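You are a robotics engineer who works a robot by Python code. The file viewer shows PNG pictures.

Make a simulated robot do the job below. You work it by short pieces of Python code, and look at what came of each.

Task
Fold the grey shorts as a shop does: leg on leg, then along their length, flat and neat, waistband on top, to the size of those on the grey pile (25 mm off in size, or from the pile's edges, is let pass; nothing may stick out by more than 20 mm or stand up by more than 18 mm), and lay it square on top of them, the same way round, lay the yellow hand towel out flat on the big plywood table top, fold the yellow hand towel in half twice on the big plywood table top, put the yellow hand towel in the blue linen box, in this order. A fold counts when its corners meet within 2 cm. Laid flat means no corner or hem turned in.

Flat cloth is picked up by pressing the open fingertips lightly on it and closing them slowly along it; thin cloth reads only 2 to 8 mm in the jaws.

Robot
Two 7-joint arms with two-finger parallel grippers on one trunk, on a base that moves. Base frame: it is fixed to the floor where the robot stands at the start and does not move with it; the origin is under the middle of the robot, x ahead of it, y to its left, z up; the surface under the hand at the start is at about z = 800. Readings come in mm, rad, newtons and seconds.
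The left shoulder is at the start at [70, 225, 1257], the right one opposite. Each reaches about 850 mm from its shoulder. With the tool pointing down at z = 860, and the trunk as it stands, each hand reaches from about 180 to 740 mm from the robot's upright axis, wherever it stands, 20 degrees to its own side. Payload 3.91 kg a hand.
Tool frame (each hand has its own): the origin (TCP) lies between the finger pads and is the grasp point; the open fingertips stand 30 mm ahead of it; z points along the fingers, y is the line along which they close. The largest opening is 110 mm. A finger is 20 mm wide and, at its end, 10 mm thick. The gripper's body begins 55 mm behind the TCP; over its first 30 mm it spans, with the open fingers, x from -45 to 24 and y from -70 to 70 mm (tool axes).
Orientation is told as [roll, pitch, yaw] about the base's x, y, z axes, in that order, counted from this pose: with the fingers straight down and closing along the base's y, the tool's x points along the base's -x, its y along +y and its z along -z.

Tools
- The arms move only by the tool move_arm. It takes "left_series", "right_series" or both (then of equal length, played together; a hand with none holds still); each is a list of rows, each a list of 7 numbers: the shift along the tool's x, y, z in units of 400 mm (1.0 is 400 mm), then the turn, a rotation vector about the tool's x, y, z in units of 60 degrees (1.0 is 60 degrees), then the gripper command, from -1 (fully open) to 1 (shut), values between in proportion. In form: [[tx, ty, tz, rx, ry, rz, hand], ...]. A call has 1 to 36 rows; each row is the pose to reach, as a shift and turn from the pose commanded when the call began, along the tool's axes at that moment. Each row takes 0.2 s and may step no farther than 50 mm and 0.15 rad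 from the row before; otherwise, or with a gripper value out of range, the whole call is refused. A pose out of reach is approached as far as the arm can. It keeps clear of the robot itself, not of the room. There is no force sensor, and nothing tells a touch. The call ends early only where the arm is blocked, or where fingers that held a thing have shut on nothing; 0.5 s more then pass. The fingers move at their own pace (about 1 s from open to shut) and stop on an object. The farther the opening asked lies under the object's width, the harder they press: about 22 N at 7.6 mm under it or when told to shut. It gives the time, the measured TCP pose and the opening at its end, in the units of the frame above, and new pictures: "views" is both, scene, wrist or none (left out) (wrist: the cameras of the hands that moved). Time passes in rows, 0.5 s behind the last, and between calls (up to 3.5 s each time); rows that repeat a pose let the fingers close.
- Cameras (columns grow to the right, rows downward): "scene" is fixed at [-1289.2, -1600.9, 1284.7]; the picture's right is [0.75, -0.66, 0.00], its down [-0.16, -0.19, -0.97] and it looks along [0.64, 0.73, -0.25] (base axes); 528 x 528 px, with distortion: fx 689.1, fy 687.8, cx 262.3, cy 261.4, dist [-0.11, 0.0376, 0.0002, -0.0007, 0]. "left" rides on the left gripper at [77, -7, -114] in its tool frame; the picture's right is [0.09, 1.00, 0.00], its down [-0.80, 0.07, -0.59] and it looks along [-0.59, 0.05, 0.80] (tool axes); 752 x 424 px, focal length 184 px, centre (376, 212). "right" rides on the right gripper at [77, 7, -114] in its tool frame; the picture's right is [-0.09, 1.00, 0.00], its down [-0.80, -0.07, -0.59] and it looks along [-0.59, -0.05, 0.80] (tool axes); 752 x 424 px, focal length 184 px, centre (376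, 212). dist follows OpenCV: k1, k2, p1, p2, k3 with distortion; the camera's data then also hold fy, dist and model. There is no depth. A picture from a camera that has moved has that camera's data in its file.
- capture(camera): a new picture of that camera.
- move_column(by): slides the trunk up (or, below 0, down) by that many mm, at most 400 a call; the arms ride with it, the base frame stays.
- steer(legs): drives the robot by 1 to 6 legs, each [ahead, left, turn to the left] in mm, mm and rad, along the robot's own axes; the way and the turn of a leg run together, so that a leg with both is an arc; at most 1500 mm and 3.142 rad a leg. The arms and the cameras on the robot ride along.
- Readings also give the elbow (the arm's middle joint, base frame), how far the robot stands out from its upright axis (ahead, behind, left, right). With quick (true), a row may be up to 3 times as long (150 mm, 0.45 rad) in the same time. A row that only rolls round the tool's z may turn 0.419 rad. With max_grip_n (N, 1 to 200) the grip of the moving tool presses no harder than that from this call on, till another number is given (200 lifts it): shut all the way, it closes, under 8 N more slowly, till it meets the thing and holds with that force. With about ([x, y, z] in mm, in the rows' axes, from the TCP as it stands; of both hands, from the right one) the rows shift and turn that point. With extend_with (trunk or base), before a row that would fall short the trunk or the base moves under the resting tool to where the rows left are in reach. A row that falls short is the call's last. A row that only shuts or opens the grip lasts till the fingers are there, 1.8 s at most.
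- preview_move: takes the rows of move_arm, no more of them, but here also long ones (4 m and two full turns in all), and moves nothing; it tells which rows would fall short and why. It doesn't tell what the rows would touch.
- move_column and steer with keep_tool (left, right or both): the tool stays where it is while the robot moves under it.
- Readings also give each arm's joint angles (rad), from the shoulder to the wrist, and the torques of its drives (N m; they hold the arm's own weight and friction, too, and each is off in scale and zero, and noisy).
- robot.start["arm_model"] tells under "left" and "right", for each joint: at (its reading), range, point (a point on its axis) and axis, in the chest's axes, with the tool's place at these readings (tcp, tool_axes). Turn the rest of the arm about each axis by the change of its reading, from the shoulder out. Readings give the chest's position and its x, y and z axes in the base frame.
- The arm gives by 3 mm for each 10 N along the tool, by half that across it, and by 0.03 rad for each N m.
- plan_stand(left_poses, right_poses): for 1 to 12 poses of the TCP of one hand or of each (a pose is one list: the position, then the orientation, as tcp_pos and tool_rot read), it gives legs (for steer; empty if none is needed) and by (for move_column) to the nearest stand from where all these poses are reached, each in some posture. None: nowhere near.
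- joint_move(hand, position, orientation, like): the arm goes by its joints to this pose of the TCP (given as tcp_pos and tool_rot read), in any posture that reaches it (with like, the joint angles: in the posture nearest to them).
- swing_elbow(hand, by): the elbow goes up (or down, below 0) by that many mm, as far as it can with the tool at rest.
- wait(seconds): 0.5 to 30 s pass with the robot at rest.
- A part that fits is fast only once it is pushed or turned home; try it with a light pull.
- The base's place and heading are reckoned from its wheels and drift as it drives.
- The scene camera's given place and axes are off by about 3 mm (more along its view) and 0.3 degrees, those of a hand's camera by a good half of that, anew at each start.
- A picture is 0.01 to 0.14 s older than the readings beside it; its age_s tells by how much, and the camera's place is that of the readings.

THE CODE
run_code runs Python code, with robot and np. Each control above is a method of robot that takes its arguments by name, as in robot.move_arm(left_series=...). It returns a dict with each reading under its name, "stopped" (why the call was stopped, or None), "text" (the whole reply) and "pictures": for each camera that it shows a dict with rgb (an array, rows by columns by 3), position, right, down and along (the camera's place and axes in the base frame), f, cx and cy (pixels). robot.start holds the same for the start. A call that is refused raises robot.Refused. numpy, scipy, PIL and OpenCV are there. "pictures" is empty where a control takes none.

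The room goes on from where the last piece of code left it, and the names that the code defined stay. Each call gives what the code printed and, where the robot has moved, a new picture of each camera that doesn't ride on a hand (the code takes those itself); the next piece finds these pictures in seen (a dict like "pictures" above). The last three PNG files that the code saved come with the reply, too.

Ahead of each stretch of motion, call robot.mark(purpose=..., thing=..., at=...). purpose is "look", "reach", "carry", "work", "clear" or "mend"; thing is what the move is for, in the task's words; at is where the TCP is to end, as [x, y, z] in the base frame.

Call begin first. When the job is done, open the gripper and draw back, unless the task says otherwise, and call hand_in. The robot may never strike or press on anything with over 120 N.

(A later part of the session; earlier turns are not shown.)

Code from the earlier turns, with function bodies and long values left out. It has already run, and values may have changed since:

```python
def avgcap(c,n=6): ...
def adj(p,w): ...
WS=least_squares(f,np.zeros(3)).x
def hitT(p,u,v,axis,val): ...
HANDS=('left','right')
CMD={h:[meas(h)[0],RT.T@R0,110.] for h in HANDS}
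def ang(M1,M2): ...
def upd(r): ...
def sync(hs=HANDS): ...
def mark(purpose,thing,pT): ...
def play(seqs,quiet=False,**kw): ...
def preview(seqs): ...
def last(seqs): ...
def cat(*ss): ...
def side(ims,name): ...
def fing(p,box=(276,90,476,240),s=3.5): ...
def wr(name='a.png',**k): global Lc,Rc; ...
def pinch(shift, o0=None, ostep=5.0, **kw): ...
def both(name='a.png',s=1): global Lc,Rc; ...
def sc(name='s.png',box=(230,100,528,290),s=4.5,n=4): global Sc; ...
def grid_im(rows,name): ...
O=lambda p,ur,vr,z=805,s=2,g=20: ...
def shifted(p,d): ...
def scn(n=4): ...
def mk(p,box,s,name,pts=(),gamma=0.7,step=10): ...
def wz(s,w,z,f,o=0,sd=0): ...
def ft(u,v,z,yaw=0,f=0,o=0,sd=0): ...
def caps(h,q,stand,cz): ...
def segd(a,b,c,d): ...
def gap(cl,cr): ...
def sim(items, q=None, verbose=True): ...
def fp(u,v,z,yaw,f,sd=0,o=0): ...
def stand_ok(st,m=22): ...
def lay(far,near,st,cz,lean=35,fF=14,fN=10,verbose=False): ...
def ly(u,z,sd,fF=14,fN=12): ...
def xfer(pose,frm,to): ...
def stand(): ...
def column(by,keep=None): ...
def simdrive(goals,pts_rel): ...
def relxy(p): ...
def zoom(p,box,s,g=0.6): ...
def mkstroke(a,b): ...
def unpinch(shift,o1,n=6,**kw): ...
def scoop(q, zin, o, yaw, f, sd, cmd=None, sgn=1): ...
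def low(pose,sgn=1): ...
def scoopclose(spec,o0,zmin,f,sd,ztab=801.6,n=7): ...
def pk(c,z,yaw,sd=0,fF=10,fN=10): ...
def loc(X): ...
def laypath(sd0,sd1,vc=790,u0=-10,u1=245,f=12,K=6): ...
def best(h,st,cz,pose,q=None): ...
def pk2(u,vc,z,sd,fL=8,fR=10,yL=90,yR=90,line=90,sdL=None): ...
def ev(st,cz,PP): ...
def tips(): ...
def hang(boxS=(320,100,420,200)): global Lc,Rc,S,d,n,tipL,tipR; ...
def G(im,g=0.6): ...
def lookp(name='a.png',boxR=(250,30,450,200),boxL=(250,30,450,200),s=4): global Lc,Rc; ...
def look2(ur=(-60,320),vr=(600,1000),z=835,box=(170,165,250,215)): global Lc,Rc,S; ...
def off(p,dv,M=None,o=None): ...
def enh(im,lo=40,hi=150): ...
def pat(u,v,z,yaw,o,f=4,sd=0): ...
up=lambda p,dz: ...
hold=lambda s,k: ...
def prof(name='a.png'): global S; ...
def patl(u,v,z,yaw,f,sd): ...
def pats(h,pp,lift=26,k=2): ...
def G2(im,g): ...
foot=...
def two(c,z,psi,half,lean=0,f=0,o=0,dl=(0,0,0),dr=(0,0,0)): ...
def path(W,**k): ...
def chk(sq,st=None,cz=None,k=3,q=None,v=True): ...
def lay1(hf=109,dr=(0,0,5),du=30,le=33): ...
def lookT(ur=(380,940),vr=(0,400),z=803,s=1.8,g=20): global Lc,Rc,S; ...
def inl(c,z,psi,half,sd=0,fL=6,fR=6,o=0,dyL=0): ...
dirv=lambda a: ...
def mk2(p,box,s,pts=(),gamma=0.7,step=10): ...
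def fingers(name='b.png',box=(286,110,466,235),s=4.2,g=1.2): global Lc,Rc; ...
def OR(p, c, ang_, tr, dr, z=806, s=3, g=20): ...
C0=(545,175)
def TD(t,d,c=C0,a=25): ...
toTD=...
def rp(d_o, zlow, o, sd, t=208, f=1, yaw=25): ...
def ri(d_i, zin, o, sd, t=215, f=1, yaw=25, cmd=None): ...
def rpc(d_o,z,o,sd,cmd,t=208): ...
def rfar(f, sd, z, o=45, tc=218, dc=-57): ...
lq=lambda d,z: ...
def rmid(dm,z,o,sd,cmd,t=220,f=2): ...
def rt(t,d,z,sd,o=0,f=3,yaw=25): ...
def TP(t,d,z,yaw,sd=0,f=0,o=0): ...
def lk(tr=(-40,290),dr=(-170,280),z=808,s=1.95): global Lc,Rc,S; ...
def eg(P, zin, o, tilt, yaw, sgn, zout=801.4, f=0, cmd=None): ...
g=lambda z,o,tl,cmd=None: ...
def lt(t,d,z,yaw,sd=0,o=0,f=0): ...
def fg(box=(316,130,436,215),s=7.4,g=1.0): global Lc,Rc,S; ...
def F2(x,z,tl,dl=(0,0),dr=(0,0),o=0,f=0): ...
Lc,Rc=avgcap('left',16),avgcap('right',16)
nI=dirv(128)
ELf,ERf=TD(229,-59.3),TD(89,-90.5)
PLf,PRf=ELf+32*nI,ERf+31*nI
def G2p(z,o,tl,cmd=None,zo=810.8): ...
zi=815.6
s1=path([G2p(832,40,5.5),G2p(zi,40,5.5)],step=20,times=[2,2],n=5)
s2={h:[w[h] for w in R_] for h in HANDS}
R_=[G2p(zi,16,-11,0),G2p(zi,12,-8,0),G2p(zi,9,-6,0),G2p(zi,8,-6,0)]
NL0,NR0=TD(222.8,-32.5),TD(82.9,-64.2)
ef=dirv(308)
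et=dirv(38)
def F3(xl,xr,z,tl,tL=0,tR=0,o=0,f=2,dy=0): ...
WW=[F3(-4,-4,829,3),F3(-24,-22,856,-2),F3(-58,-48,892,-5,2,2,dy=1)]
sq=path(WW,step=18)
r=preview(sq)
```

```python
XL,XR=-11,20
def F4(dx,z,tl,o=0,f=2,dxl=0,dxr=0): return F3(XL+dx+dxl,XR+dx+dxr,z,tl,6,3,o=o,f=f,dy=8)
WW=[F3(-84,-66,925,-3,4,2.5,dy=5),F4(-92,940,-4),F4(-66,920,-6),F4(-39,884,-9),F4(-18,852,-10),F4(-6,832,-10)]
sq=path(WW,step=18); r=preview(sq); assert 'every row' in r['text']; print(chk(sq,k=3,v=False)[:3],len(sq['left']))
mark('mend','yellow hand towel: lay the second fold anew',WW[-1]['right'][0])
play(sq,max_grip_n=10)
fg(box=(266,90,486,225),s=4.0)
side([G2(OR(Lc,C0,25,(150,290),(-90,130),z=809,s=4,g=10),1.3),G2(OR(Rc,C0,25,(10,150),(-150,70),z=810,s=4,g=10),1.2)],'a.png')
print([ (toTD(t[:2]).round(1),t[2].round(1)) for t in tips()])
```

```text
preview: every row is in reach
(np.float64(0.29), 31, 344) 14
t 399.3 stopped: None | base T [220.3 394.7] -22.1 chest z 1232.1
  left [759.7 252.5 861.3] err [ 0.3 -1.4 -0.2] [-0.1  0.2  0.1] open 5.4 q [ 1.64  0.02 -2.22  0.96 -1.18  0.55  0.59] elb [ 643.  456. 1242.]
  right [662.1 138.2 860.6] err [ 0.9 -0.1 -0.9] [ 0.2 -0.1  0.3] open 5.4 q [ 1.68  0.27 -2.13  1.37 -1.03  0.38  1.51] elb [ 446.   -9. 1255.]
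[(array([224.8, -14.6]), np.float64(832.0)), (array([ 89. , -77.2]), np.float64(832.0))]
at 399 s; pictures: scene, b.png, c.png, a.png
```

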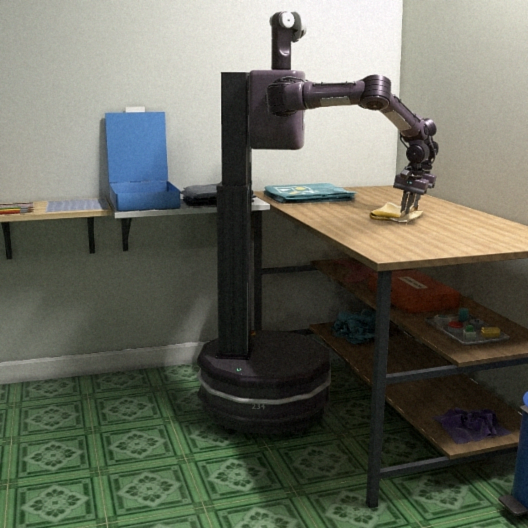

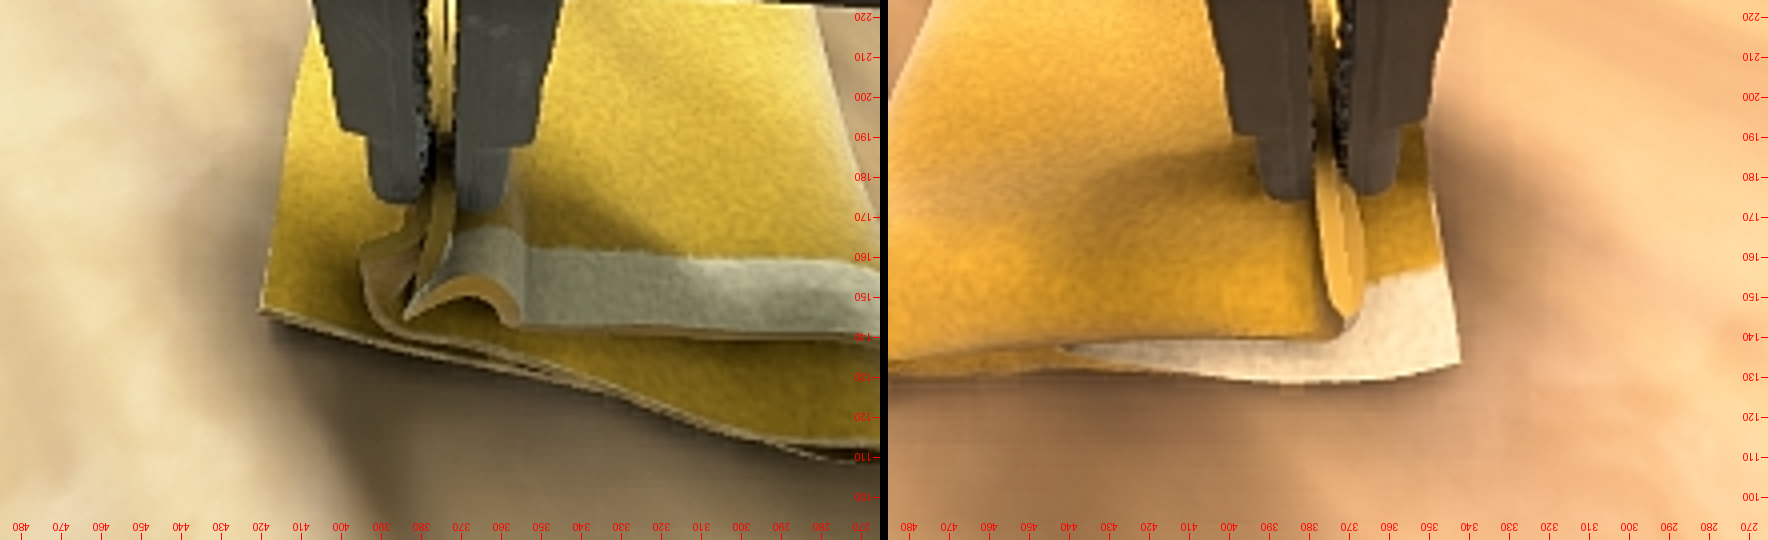

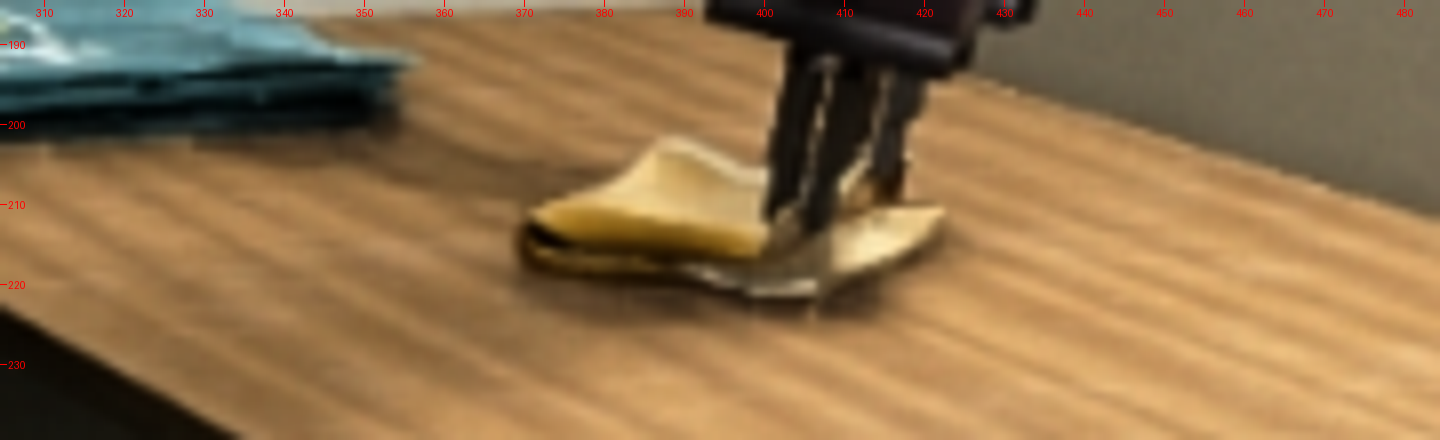

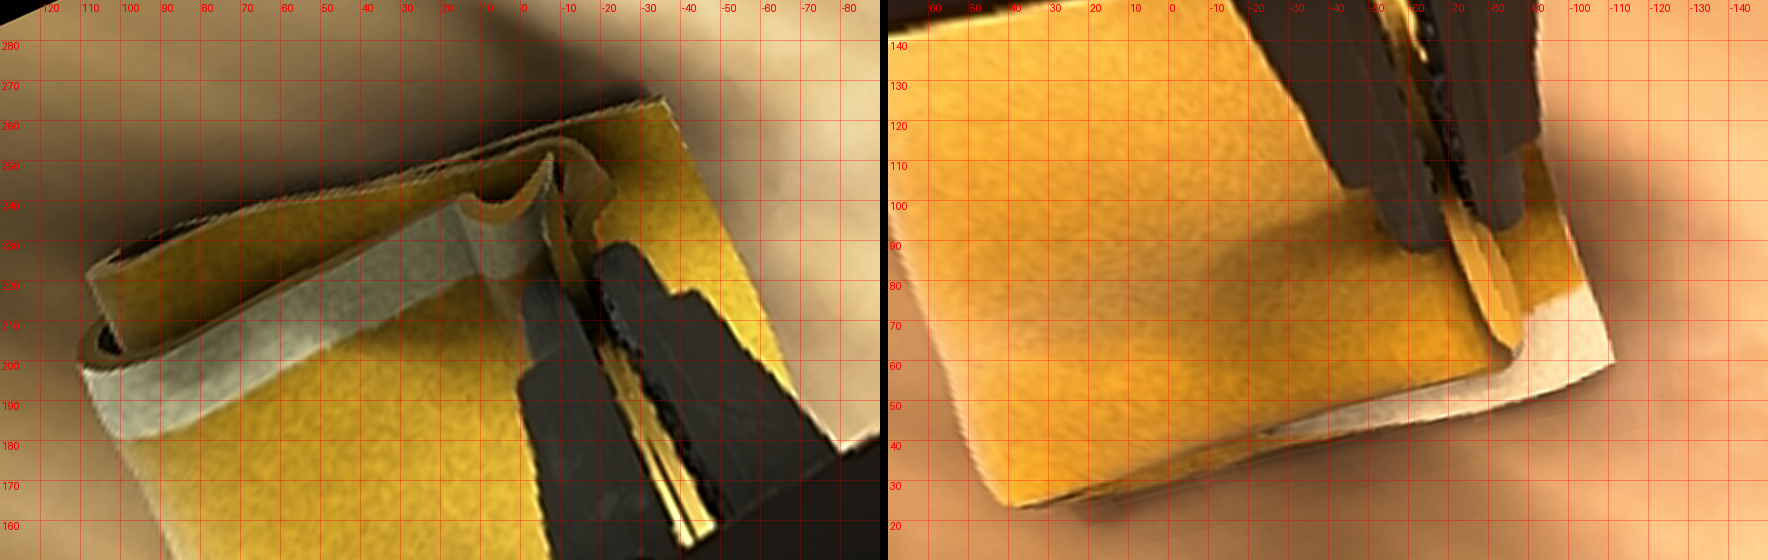

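```python
R_=[F4(-3,828,-10),F4(0,826,-10,o=14),F4(2,826,-9,o=26),F4(8,826.5,-8,o=38),F4(14,827,-6,o=48),F4(20,828,-5,o=50),F4(22,831,-4,o=50)]
s1={h:[w[h] for w in R_] for h in HANDS}
s2=path([F4(22,850,-3,o=50),F4(-10,880,0,o=56)],start=last(s1),step=25)
sq=cat(s1,s2); r=preview(sq); assert 'every row' in r['text']
mark('clear','yellow hand towel',sq['left'][-1][0])
play(sq)
Lc,Rc=avgcap('left',12),avgcap('right',12)
side([mk2(Lc,(335,100,435,170),9,gamma=0.7,step=5).rotate(180),mk2(Rc,(305,100,405,170),9,gamma=0.8,step=5).rotate(180)],'b.png')
side([G2(OR(Lc,C0,25,(10,290),(-150,130),z=813,s=3,g=10),1.3),G2(OR(Rc,C0,25,(10,290),(-150,130),z=813,s=3,g=10),1.2)],'a.png')
S=shifted(adj(avgcap('scene',16),WS),np.array([20,5,0.])); mk(S,(362,196,432,228),22,'c.png',gamma=1.5)
```

```text
preview: every row is in reach
t 402.0 stopped: None | base T [220.3 394.7] -22.1 chest z 1232.4
  left [753.6 260.7 910.8] err [ 0.5 -0.   0.8] [-0.3  0.1  0.1] open 56.4 q [ 1.76  0.26 -2.08  1.35 -1.13  0.3   0.73] elb [ 660.  525. 1280.]
  right [656.3 144.6 909.6] err [ 1.2 -0.4 -0.4] [0.2 0.2 0.3] open 56.0 q [ 1.81  0.32 -2.09  1.59 -1.08  0.22  1.65] elb [ 434.  -18. 1292.]
at 402 s; pictures: scene, b.png, a.png, c.png
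```

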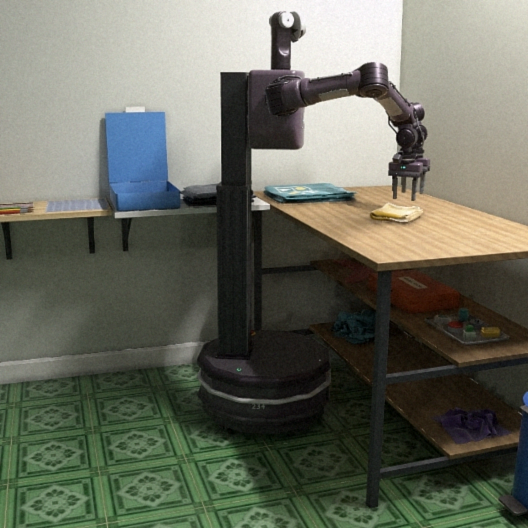

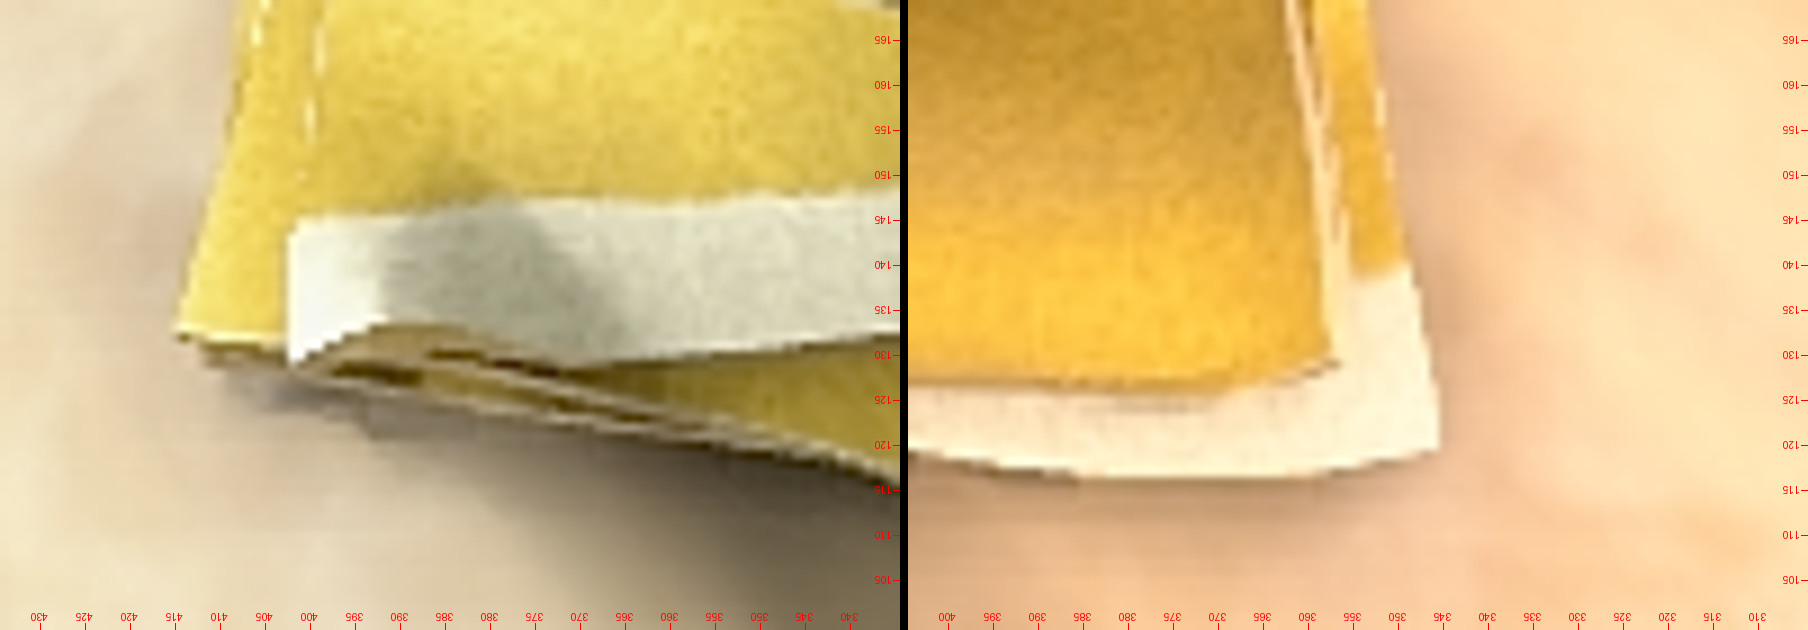

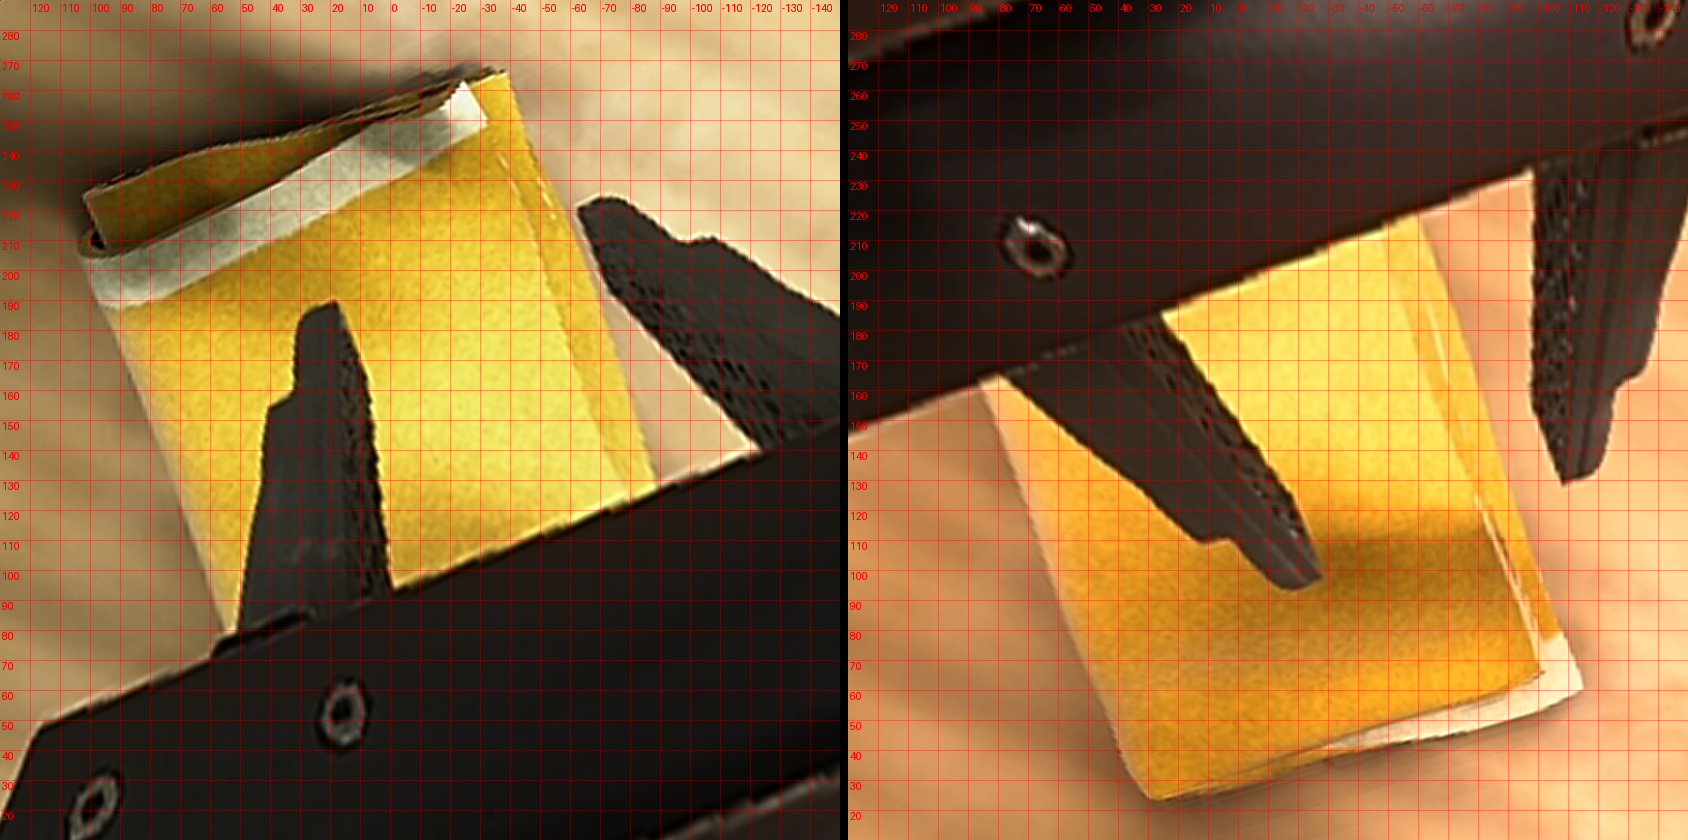

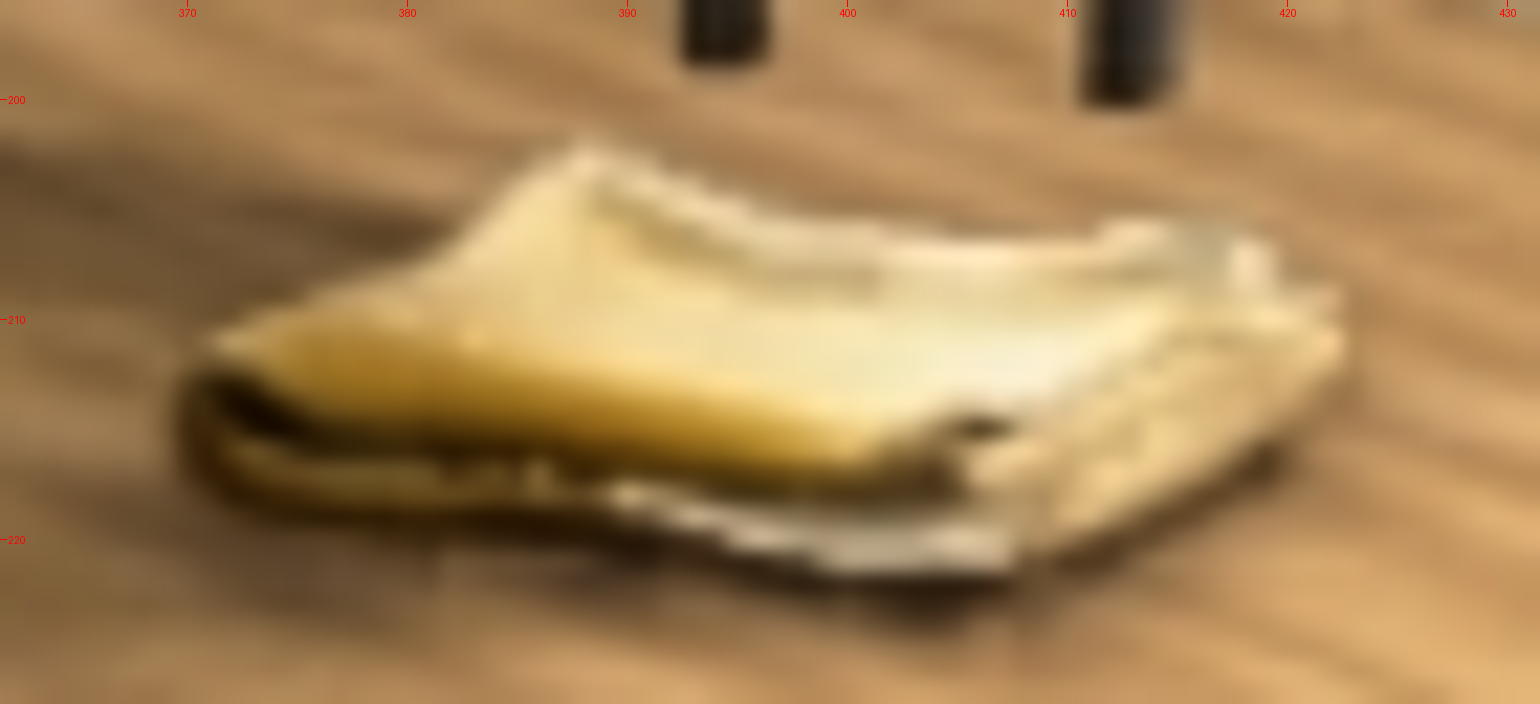

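```python
for n,px,z in [('TL',(415,133),814),('TR',(411.5,129.5),808),('LR',(409,127),803),('LL',(402,129),819)]:
    print(n,toTD(hitT(Lc,*px,2,z)[:2]).round(1))
for n,px,z in [('base',(345.5,119.5),809),('upper',(356.5,129),819)]:
    print(n,toTD(hitT(Rc,*px,2,z)[:2]).round(1))
nI=dirv(135.8)
ELf,ERf=TD(235,-50.5),TD(95,-101.5)
PLf,PRf=ELf+50*nI,ERf+52*nI
def G2p(z,o,tl,cmd=None,zo=800.6):
    return {'left':eg(PLf,z,o,tl,225.8,-1,zo,f=1.5,cmd=cmd),'right':eg(PRf,z,o+2,tl,45.8,1,zo,f=1.5,cmd=None if cmd is None else (cmd+2 if cmd>0 else 0))}
sync()
zi=814.3
tl=lambda o: np.degrees(np.arcsin((zi-800.6)/(o+10)))
s1=path([G2p(840,59,10),G2p(zi,59,tl(59))],step=20,times=[3,2.5],n=7)
R_=[G2p(zi,58,tl(58),52),G2p(zi,54,tl(54),48),G2p(zi,50,tl(50),44),G2p(zi,46,tl(46),41),G2p(zi,42.5,tl(42.5),41),G2p(zi,41,10,38),G2p(zi,39.5,3,35),G2p(zi,36.5,-4,32),G2p(zi,33.5,-10,29),G2p(zi,30.5,-14,26),G2p(zi,27.5,-15,26),G2p(zi,26,-15,26)]
s2={h:[w[h] for w in R_] for h in HANDS}
sq=cat(s1,s2); r=preview(sq); print(chk(sq,k=2,v=True)[:3])
for p in s2['left']: print([(np.round((x[:2]-ELf)@nI,1).item(),x[2].round(1).item()) for x in foot(p)[4:]])
```

```text
TL [265.9 -38.6]
TR [266.3 -35. ]
LR [266.5 -32.4]
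LL [264.1 -22.8]
base [  61.1 -115.5]
upper [  64.4 -102.1]
preview: every row is in reach
   l [ 1.8  0.2 -2.2  1.2 -1.1  0.4  0.7] 0.37 r [ 1.8  0.3 -2.1  1.5 -1.1  0.3  1.6] 0.39 gap 47 wall 344
   l [ 1.6 -0.  -2.2  0.9 -1.2  0.6  0.6] 0.3 r [ 1.7  0.3 -2.1  1.4 -1.1  0.4  1.5] 0.39 gap 30 wall 344
   l [ 1.5 -0.1 -2.3  0.7 -1.2  0.7  0.5] 0.22 r [ 1.6  0.2 -2.1  1.3 -1.1  0.4  1.5] 0.41 gap 19 wall 344
   l [ 1.5 -0.2 -2.4  0.6 -1.2  0.7  0.4] 0.17 r [ 1.6  0.2 -2.1  1.2 -1.1  0.4  1.4] 0.4 gap 15 wall 344
   l [ 1.5 -0.2 -2.4  0.5 -1.2  0.8  0.4] 0.15 r [ 1.6  0.2 -2.1  1.2 -1.1  0.4  1.4] 0.4 gap 13 wall 344
   l [ 1.5 -0.3 -2.5  0.5 -1.2  0.9  0.4] 0.05 r [ 1.6  0.2 -2.1  1.2 -1.1  0.5  1.4] 0.39 gap 7 wall 344
   l [ 1.5 -0.1 -2.3  0.8 -1.2  0.6  0.5] 0.27 r [ 1.6  0.2 -2.1  1.3 -1.1  0.4  1.5] 0.4 gap 25 wall 344
   l [ 1.6  0.2 -2.1  1.2 -1.1  0.1  0.7] 0.41 r [ 1.6  0.3 -2.1  1.5 -1.1  0.   1.6] 0.41 gap 55 wall 344
   l [ 1.5  0.4 -1.9  1.5 -1.  -0.1  0.7] 0.49 r [ 1.7  0.3 -2.1  1.6 -1.1 -0.2  1.8] 0.39 gap 55 wall 344
   l [ 1.5  0.4 -1.9  1.5 -1.  -0.2  0.6] 0.49 r [ 1.7  0.2 -2.1  1.6 -1.1 -0.2  1.8] 0.39 gap 55 wall 344
   l [ 1.5  0.4 -1.9  1.5 -1.  -0.2  0.6] 0.49 r [ 1.7  0.2 -2.1  1.6 -1.1 -0.2  1.8] 0.39 gap 55 wall 344
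(np.float64(0.05), 7, 344)
[(56.9, 815.7), (47.1, 813.7), (-3.8, 803.2), (-13.6, 801.2)]
[(56.9, 815.8), (47.1, 813.7), (0.2, 803.4), (-9.5, 801.2)]
[(56.9, 815.9), (47.1, 813.6), (4.3, 803.6), (-5.4, 801.3)]
[(57.3, 816.1), (47.6, 813.7), (7.9, 803.7), (-1.8, 801.2)]
[(59.0, 816.7), (49.3, 814.1), (9.8, 803.4), (0.1, 800.8)]
[(58.4, 815.8), (48.6, 814.0), (11.1, 807.4), (1.3, 805.7)]
[(57.8, 814.7), (47.8, 814.2), (12.8, 812.4), (2.8, 811.8)]
[(57.7, 814.5), (47.7, 815.2), (15.8, 817.4), (5.8, 818.1)]
[(57.6, 814.7), (47.7, 816.4), (19.2, 821.5), (9.3, 823.2)]
[(57.5, 814.8), (47.8, 817.3), (22.5, 823.6), (12.8, 826.0)]
[(58.9, 814.5), (49.2, 817.1), (24.1, 823.8), (14.4, 826.4)]
[(59.6, 814.3), (49.9, 816.9), (24.8, 823.6), (15.2, 826.2)]
at 402 s; pictures: scene
```

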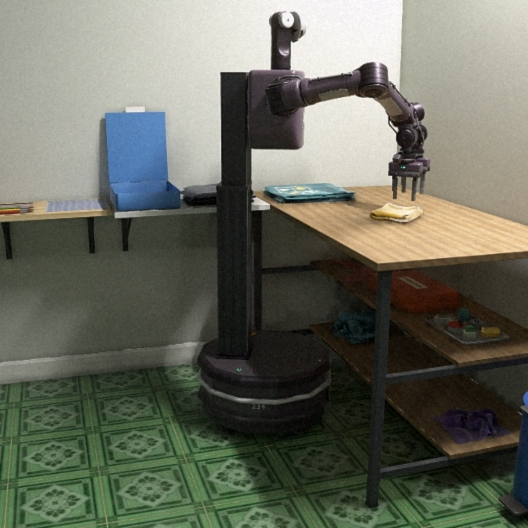

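```python
upd(robot.wait(seconds=2))
def G2p(z,o,tl,cmd=None,zo=800.6):
    return {'left':eg(PLf,z,o,tl,225.8,-1,zo,f=1.0,cmd=cmd),'right':eg(PRf,z-0.4,o+2,tl,45.8,1,zo-0.2,f=4.5,cmd=None if cmd is None else (cmd+2 if cmd>0 else 0))}
sync()
s1=path([G2p(840,59,10),G2p(zi,59,tl(59))],step=20,times=[3,2.5],n=7)
R_=[G2p(zi,58,tl(58),52),G2p(zi,54,tl(54),48),G2p(zi,50,tl(50),44),G2p(zi,46,tl(46),41),G2p(zi,42.5,tl(42.5),41),G2p(zi,41,10,38),G2p(zi,39.5,3,35),G2p(zi,36.5,-4,32),G2p(zi,33.5,-10,29),G2p(zi,30.5,-14,26),G2p(zi,27.5,-15,26),G2p(zi,26,-15,26)]
s2={h:[w[h] for w in R_] for h in HANDS}
sq=cat(s1,s2); r=preview(sq); assert 'every row' in r['text']; print(chk(sq,k=1,v=False)[:3])
mark('reach','yellow hand towel: open side, to carry it to the box',sq['left'][-1][0])
play(sq,max_grip_n=10)
fg(box=(296,105,456,215),s=5.5)
```

```text
preview: every row is in reach
(np.float64(0.0), 18, 344)
t 408.1 stopped: None | base T [220.3 394.7] -22.1 chest z 1234.4
  left [747.6 260.9 849.2] err [ 0.3  0.4 -0.2] [-0.1 -0.1  0.1] open 25.7 q [ 1.63  0.4  -2.08  1.55 -0.88 -0.11  0.76] elb [ 668.  565. 1241.]
  right [640.  153.6 850.2] err [ 0.8 -0.1  0.4] [ 0.  -0.5 -0.1] open 27.0 q [ 1.7   0.3  -2.16  1.75 -0.98 -0.25  1.8 ] elb [ 441.  -16. 1262.]
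at 408 s; pictures: scene, b.png, c.png
```

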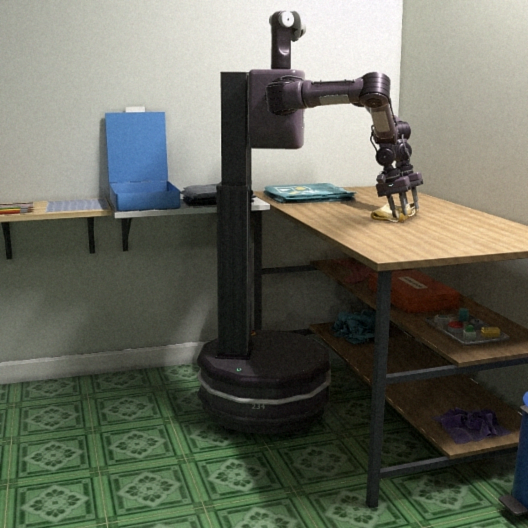

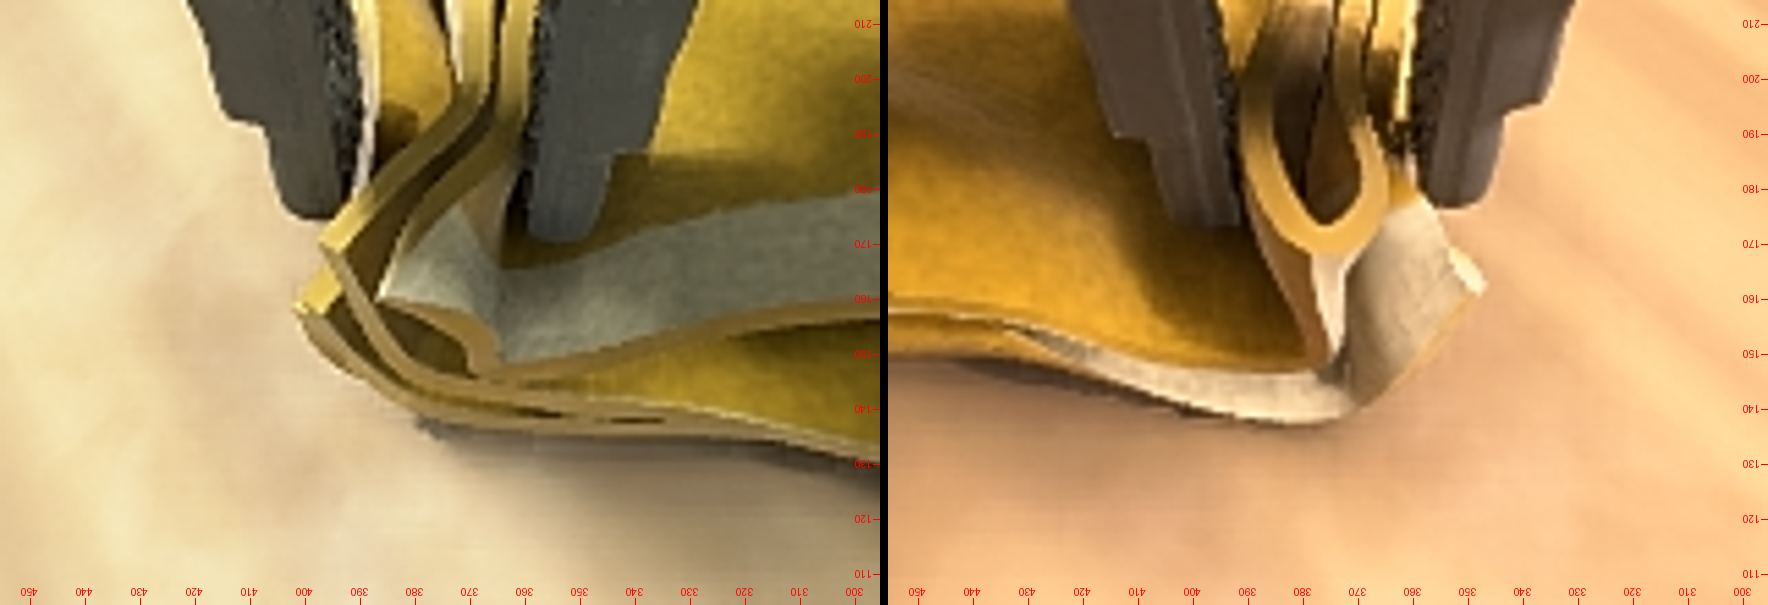

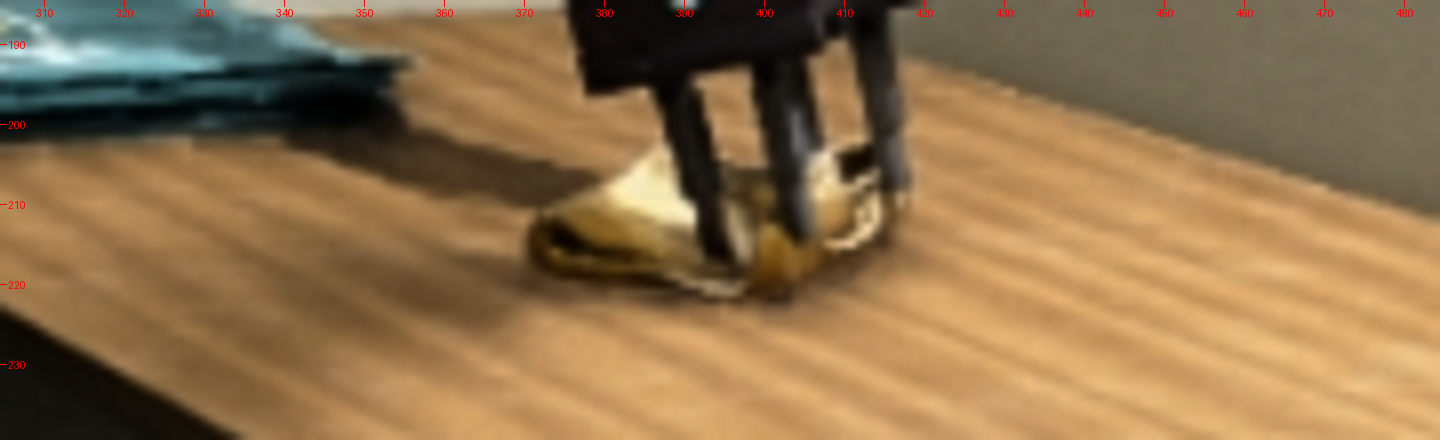

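```python
Lc,Rc=avgcap('left',16),avgcap('right',16)
side([mk2(Lc,(345,120,425,240),9,gamma=0.65,step=5).rotate(180),mk2(Rc,(330,120,410,240),9,gamma=0.7,step=5).rotate(180)],'b.png')
S=shifted(adj(avgcap('scene',24),WS),np.array([20,5,0.])); mk(S,(380,196,425,226),30,'c.png',gamma=1.0)
for px in [(378,136),(401,158),(397,170)]:
    print(px,[toTD(hitT(Lc,*px,2,z)[:2]).round(1) for z in (803,815,830)])
```

```text
(378, 136) [array([258.1,  -5.8]), array([259.9,  -1.2]), array([262.2,   4.6])]
(401, 158) [array([248.7, -35.2]), array([251.2, -28.3]), array([254.4, -19.7])]
(397, 170) [array([236.8, -37.6]), array([240.3, -30.5]), array([244.6, -21.6])]
at 408 s; pictures: b.png, c.png
```

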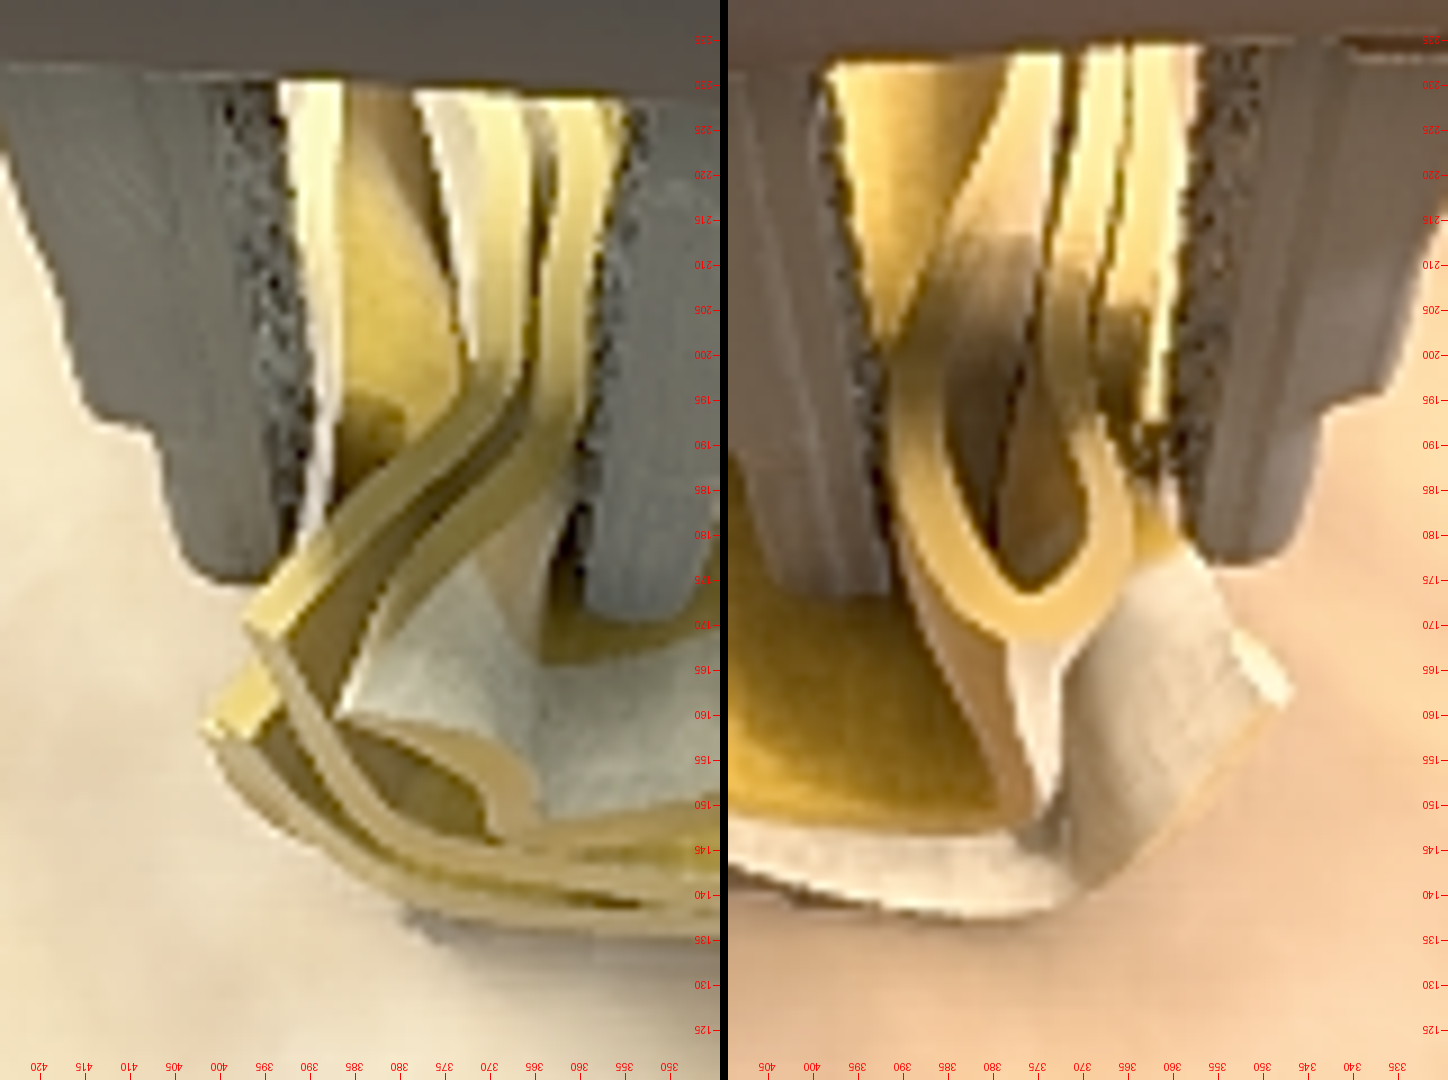

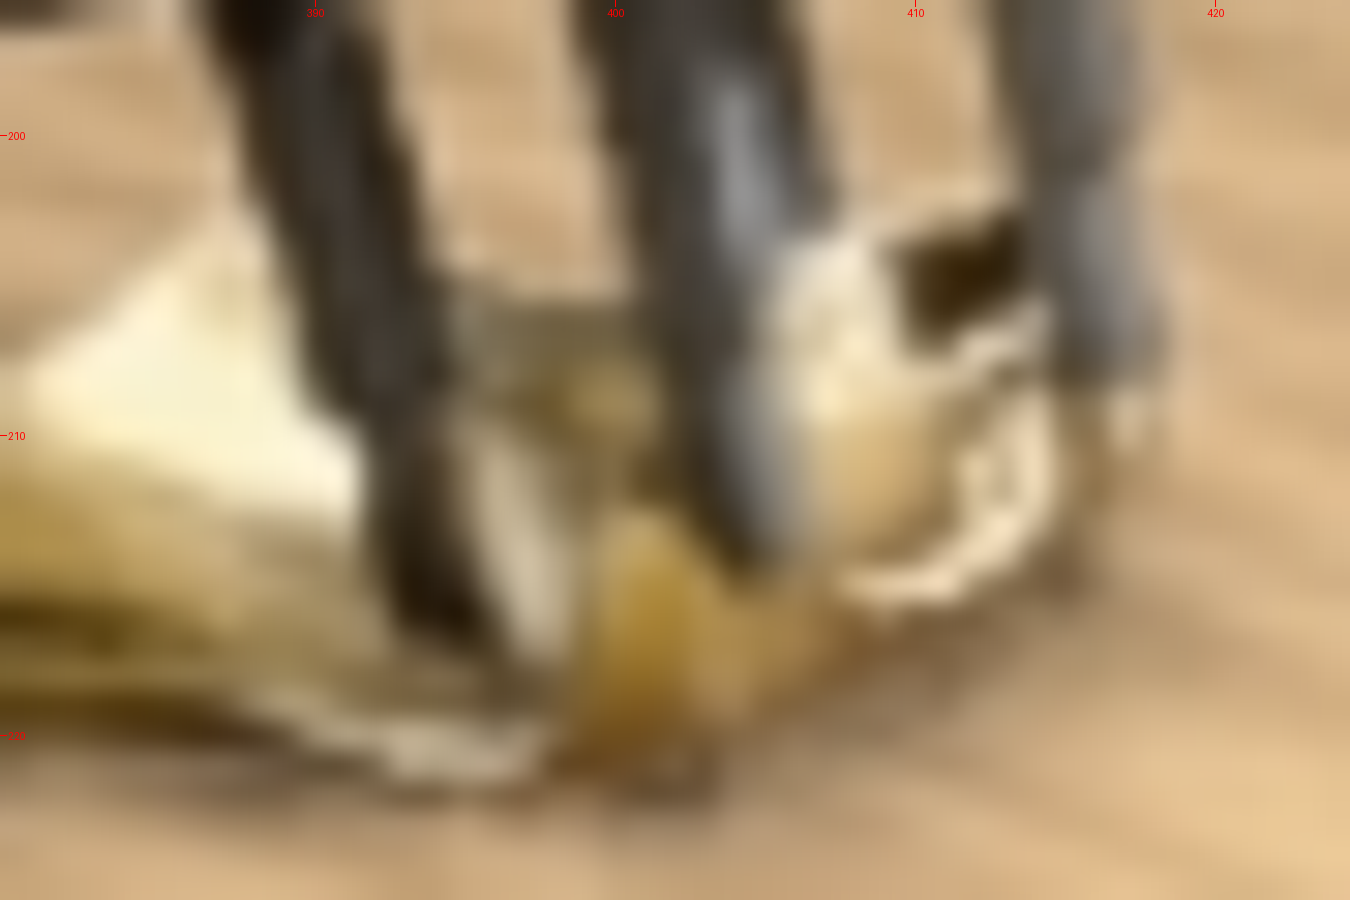

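```python
R_=[G2p(zi,24,-13,0),G2p(zi,20,-9,0),G2p(zi,16.5,-5,0),G2p(zi,14.5,-3,0),G2p(zi,14,-3,0)]
play({h:[w[h] for w in R_] for h in HANDS},max_grip_n=10)
print([ (toTD(t[:2]).round(1),t[2].round(1)) for t in tips()])
Lc,Rc=avgcap('left',8),avgcap('right',8)
side([mk2(Lc,(335,120,425,240),8,gamma=0.65,step=5).rotate(180),mk2(Rc,(330,120,420,240),8,gamma=0.7,step=5).rotate(180)],'b.png')
S=shifted(adj(avgcap('scene',16),WS),np.array([20,5,0.])); mk(S,(365,190,425,226),22,'c.png',gamma=1.0)
```

```text
t 409.6 stopped: None | base T [220.3 394.7] -22.1 chest z 1232.2
  left [748.4 259.9 845.8] err [ 0.7 -0.1  0.5] [ 0.2  0.1 -0. ] open 12.0 q [ 1.62  0.26 -2.08  1.32 -1.05  0.14  0.71] elb [ 663.  523. 1236.]
  right [640.4 153.2 846.1] err [ 0.7 -0.1  0.6] [-0.  -0.1 -0.1] open 13.7 q [ 1.69  0.33 -2.14  1.64 -0.96  0.01  1.68] elb [ 436.  -24. 1256.]
[(array([219.7, -10.3]), np.float64(815.4)), (array([ 79.4, -60.4]), np.float64(815.6))]
at 410 s; pictures: scene, b.png, c.png
```

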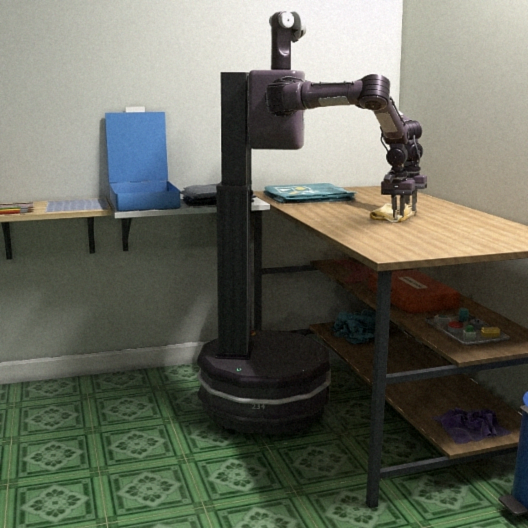

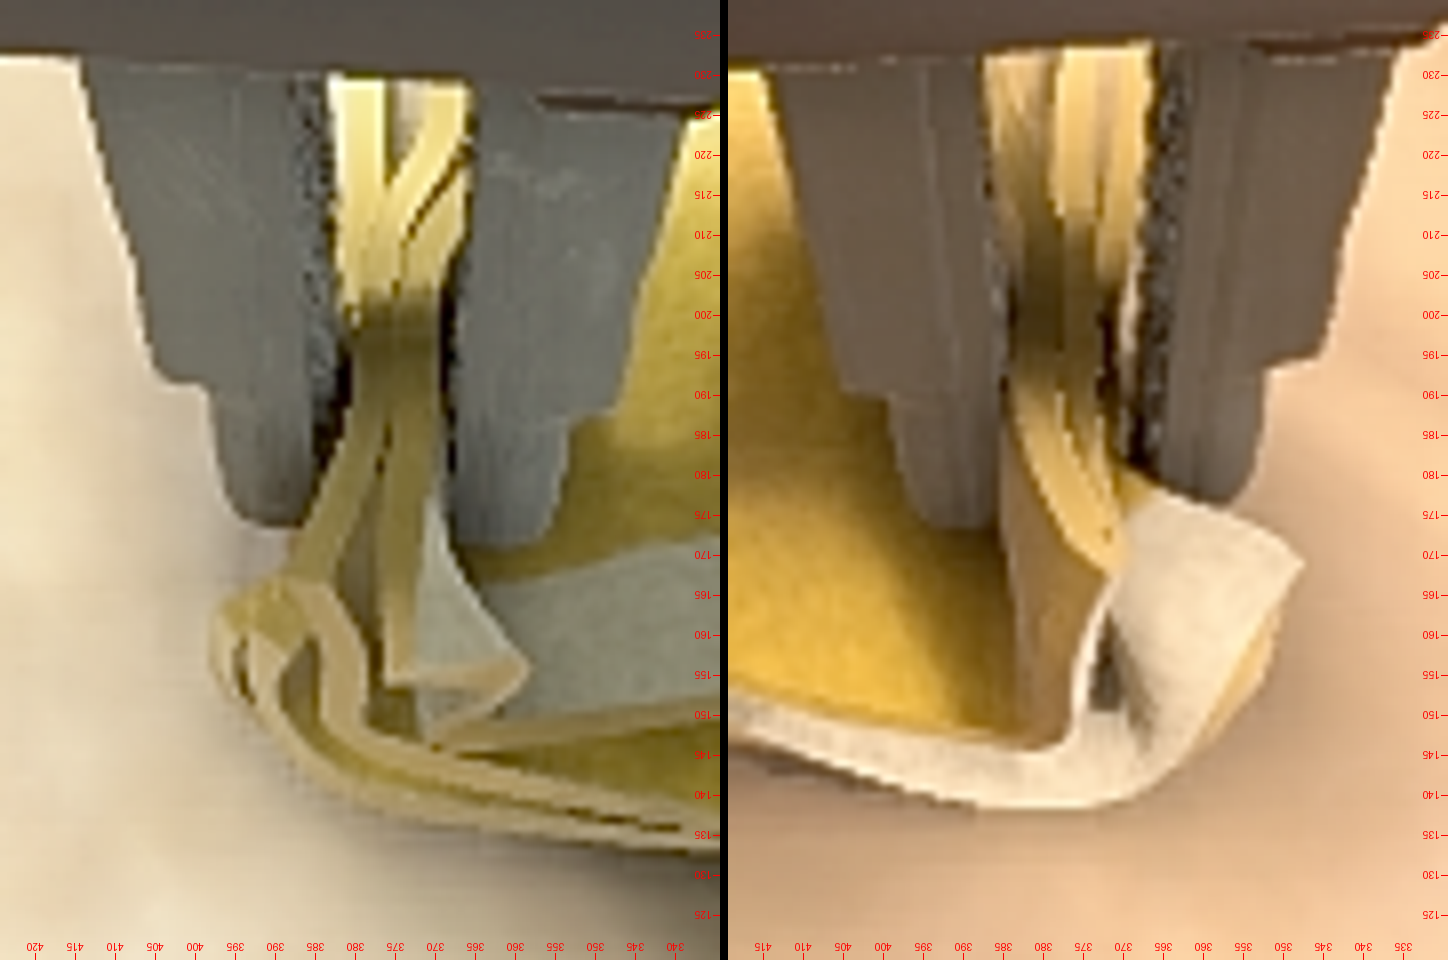

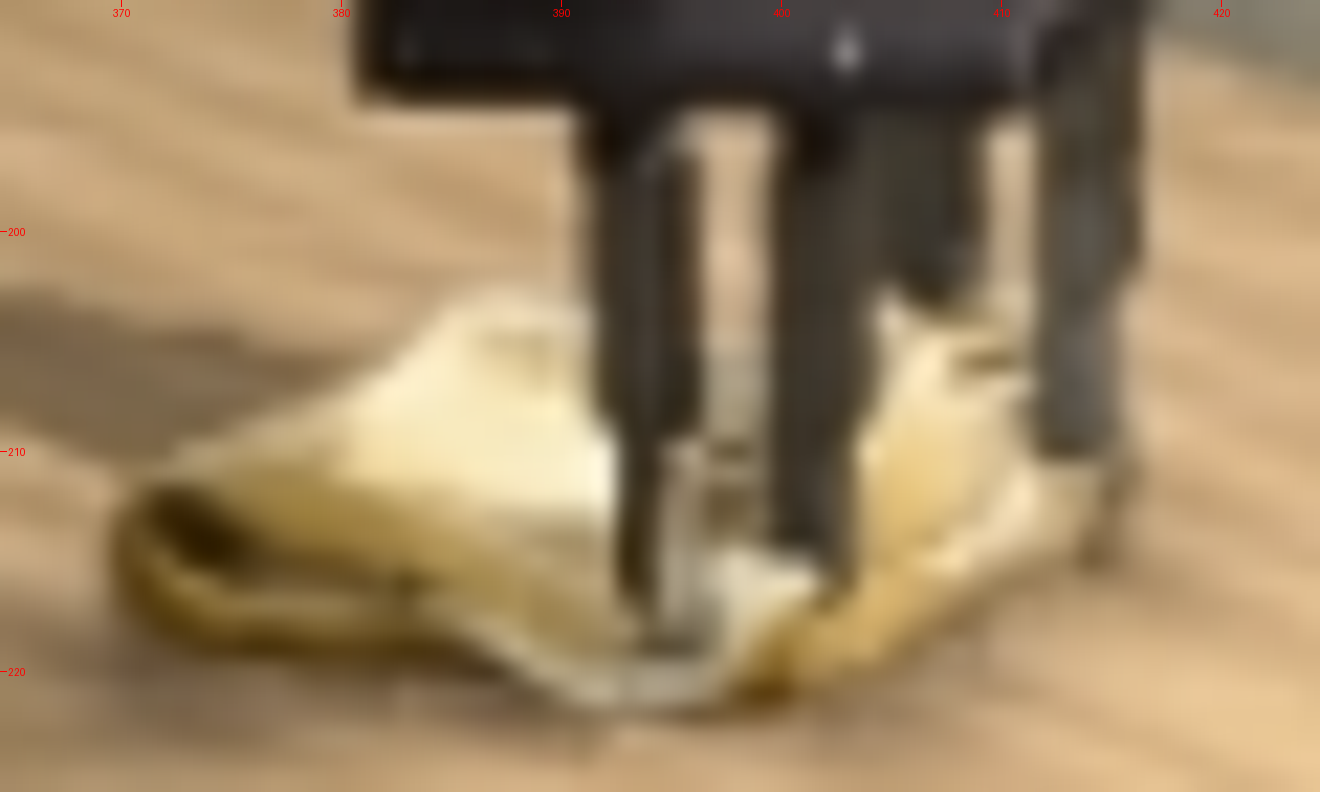

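```python
NL0,NR0=TD(219.7,-10.3),TD(79.4,-60.4); ef=dirv(315.8); et=dirv(45.8)
def F5(x,z,tl,o=0,fl=1,fr=4.5):
    return {'left':fp(*(NL0+x*ef),z,225.8,fl,tl,o),'right':fp(*(NR0+x*ef),z,45.8,fr,-tl,o)}
WW=[F5(-3,826,1),F5(-20,850,-3),F5(-48,882,-5)]
sq=path(WW,step=16); r=preview(sq); assert 'every row' in r['text']
mark('carry','yellow hand towel: to the blue linen box',np.array([-90,800,850.]))
play(sq,max_grip_n=10)
Lc,Rc=avgcap('left',8),avgcap('right',8)
side([mk2(Lc,(305,100,435,220),6.8,gamma=0.65,step=5).rotate(180),mk2(Rc,(320,100,450,220),6.8,gamma=0.7,step=5).rotate(180)],'b.png')
S=shifted(adj(avgcap('scene',16),WS),np.array([20,5,0.])); mk(S,(360,182,425,226),20,'c.png',gamma=1.0)
```

```text
preview: every row is in reach
t 411.5 stopped: None | base T [220.3 394.7] -22.1 chest z 1231.7
  left [717.  290.9 912. ] err [0.7 0.4 0.1] [ 0.  -0.1  0. ] open 10.4 q [ 1.76  0.32 -2.04  1.49 -1.23  0.28  0.77] elb [ 663.  542. 1279.]
  right [609.1 184.1 911.8] err [0.8 0.3 0. ] [-0.3 -0.4 -0.2] open 10.2 q [ 1.8   0.4  -2.03  1.79 -1.07  0.18  1.78] elb [ 420.  -36. 1287.]
at 412 s; pictures: scene, b.png, c.png
```

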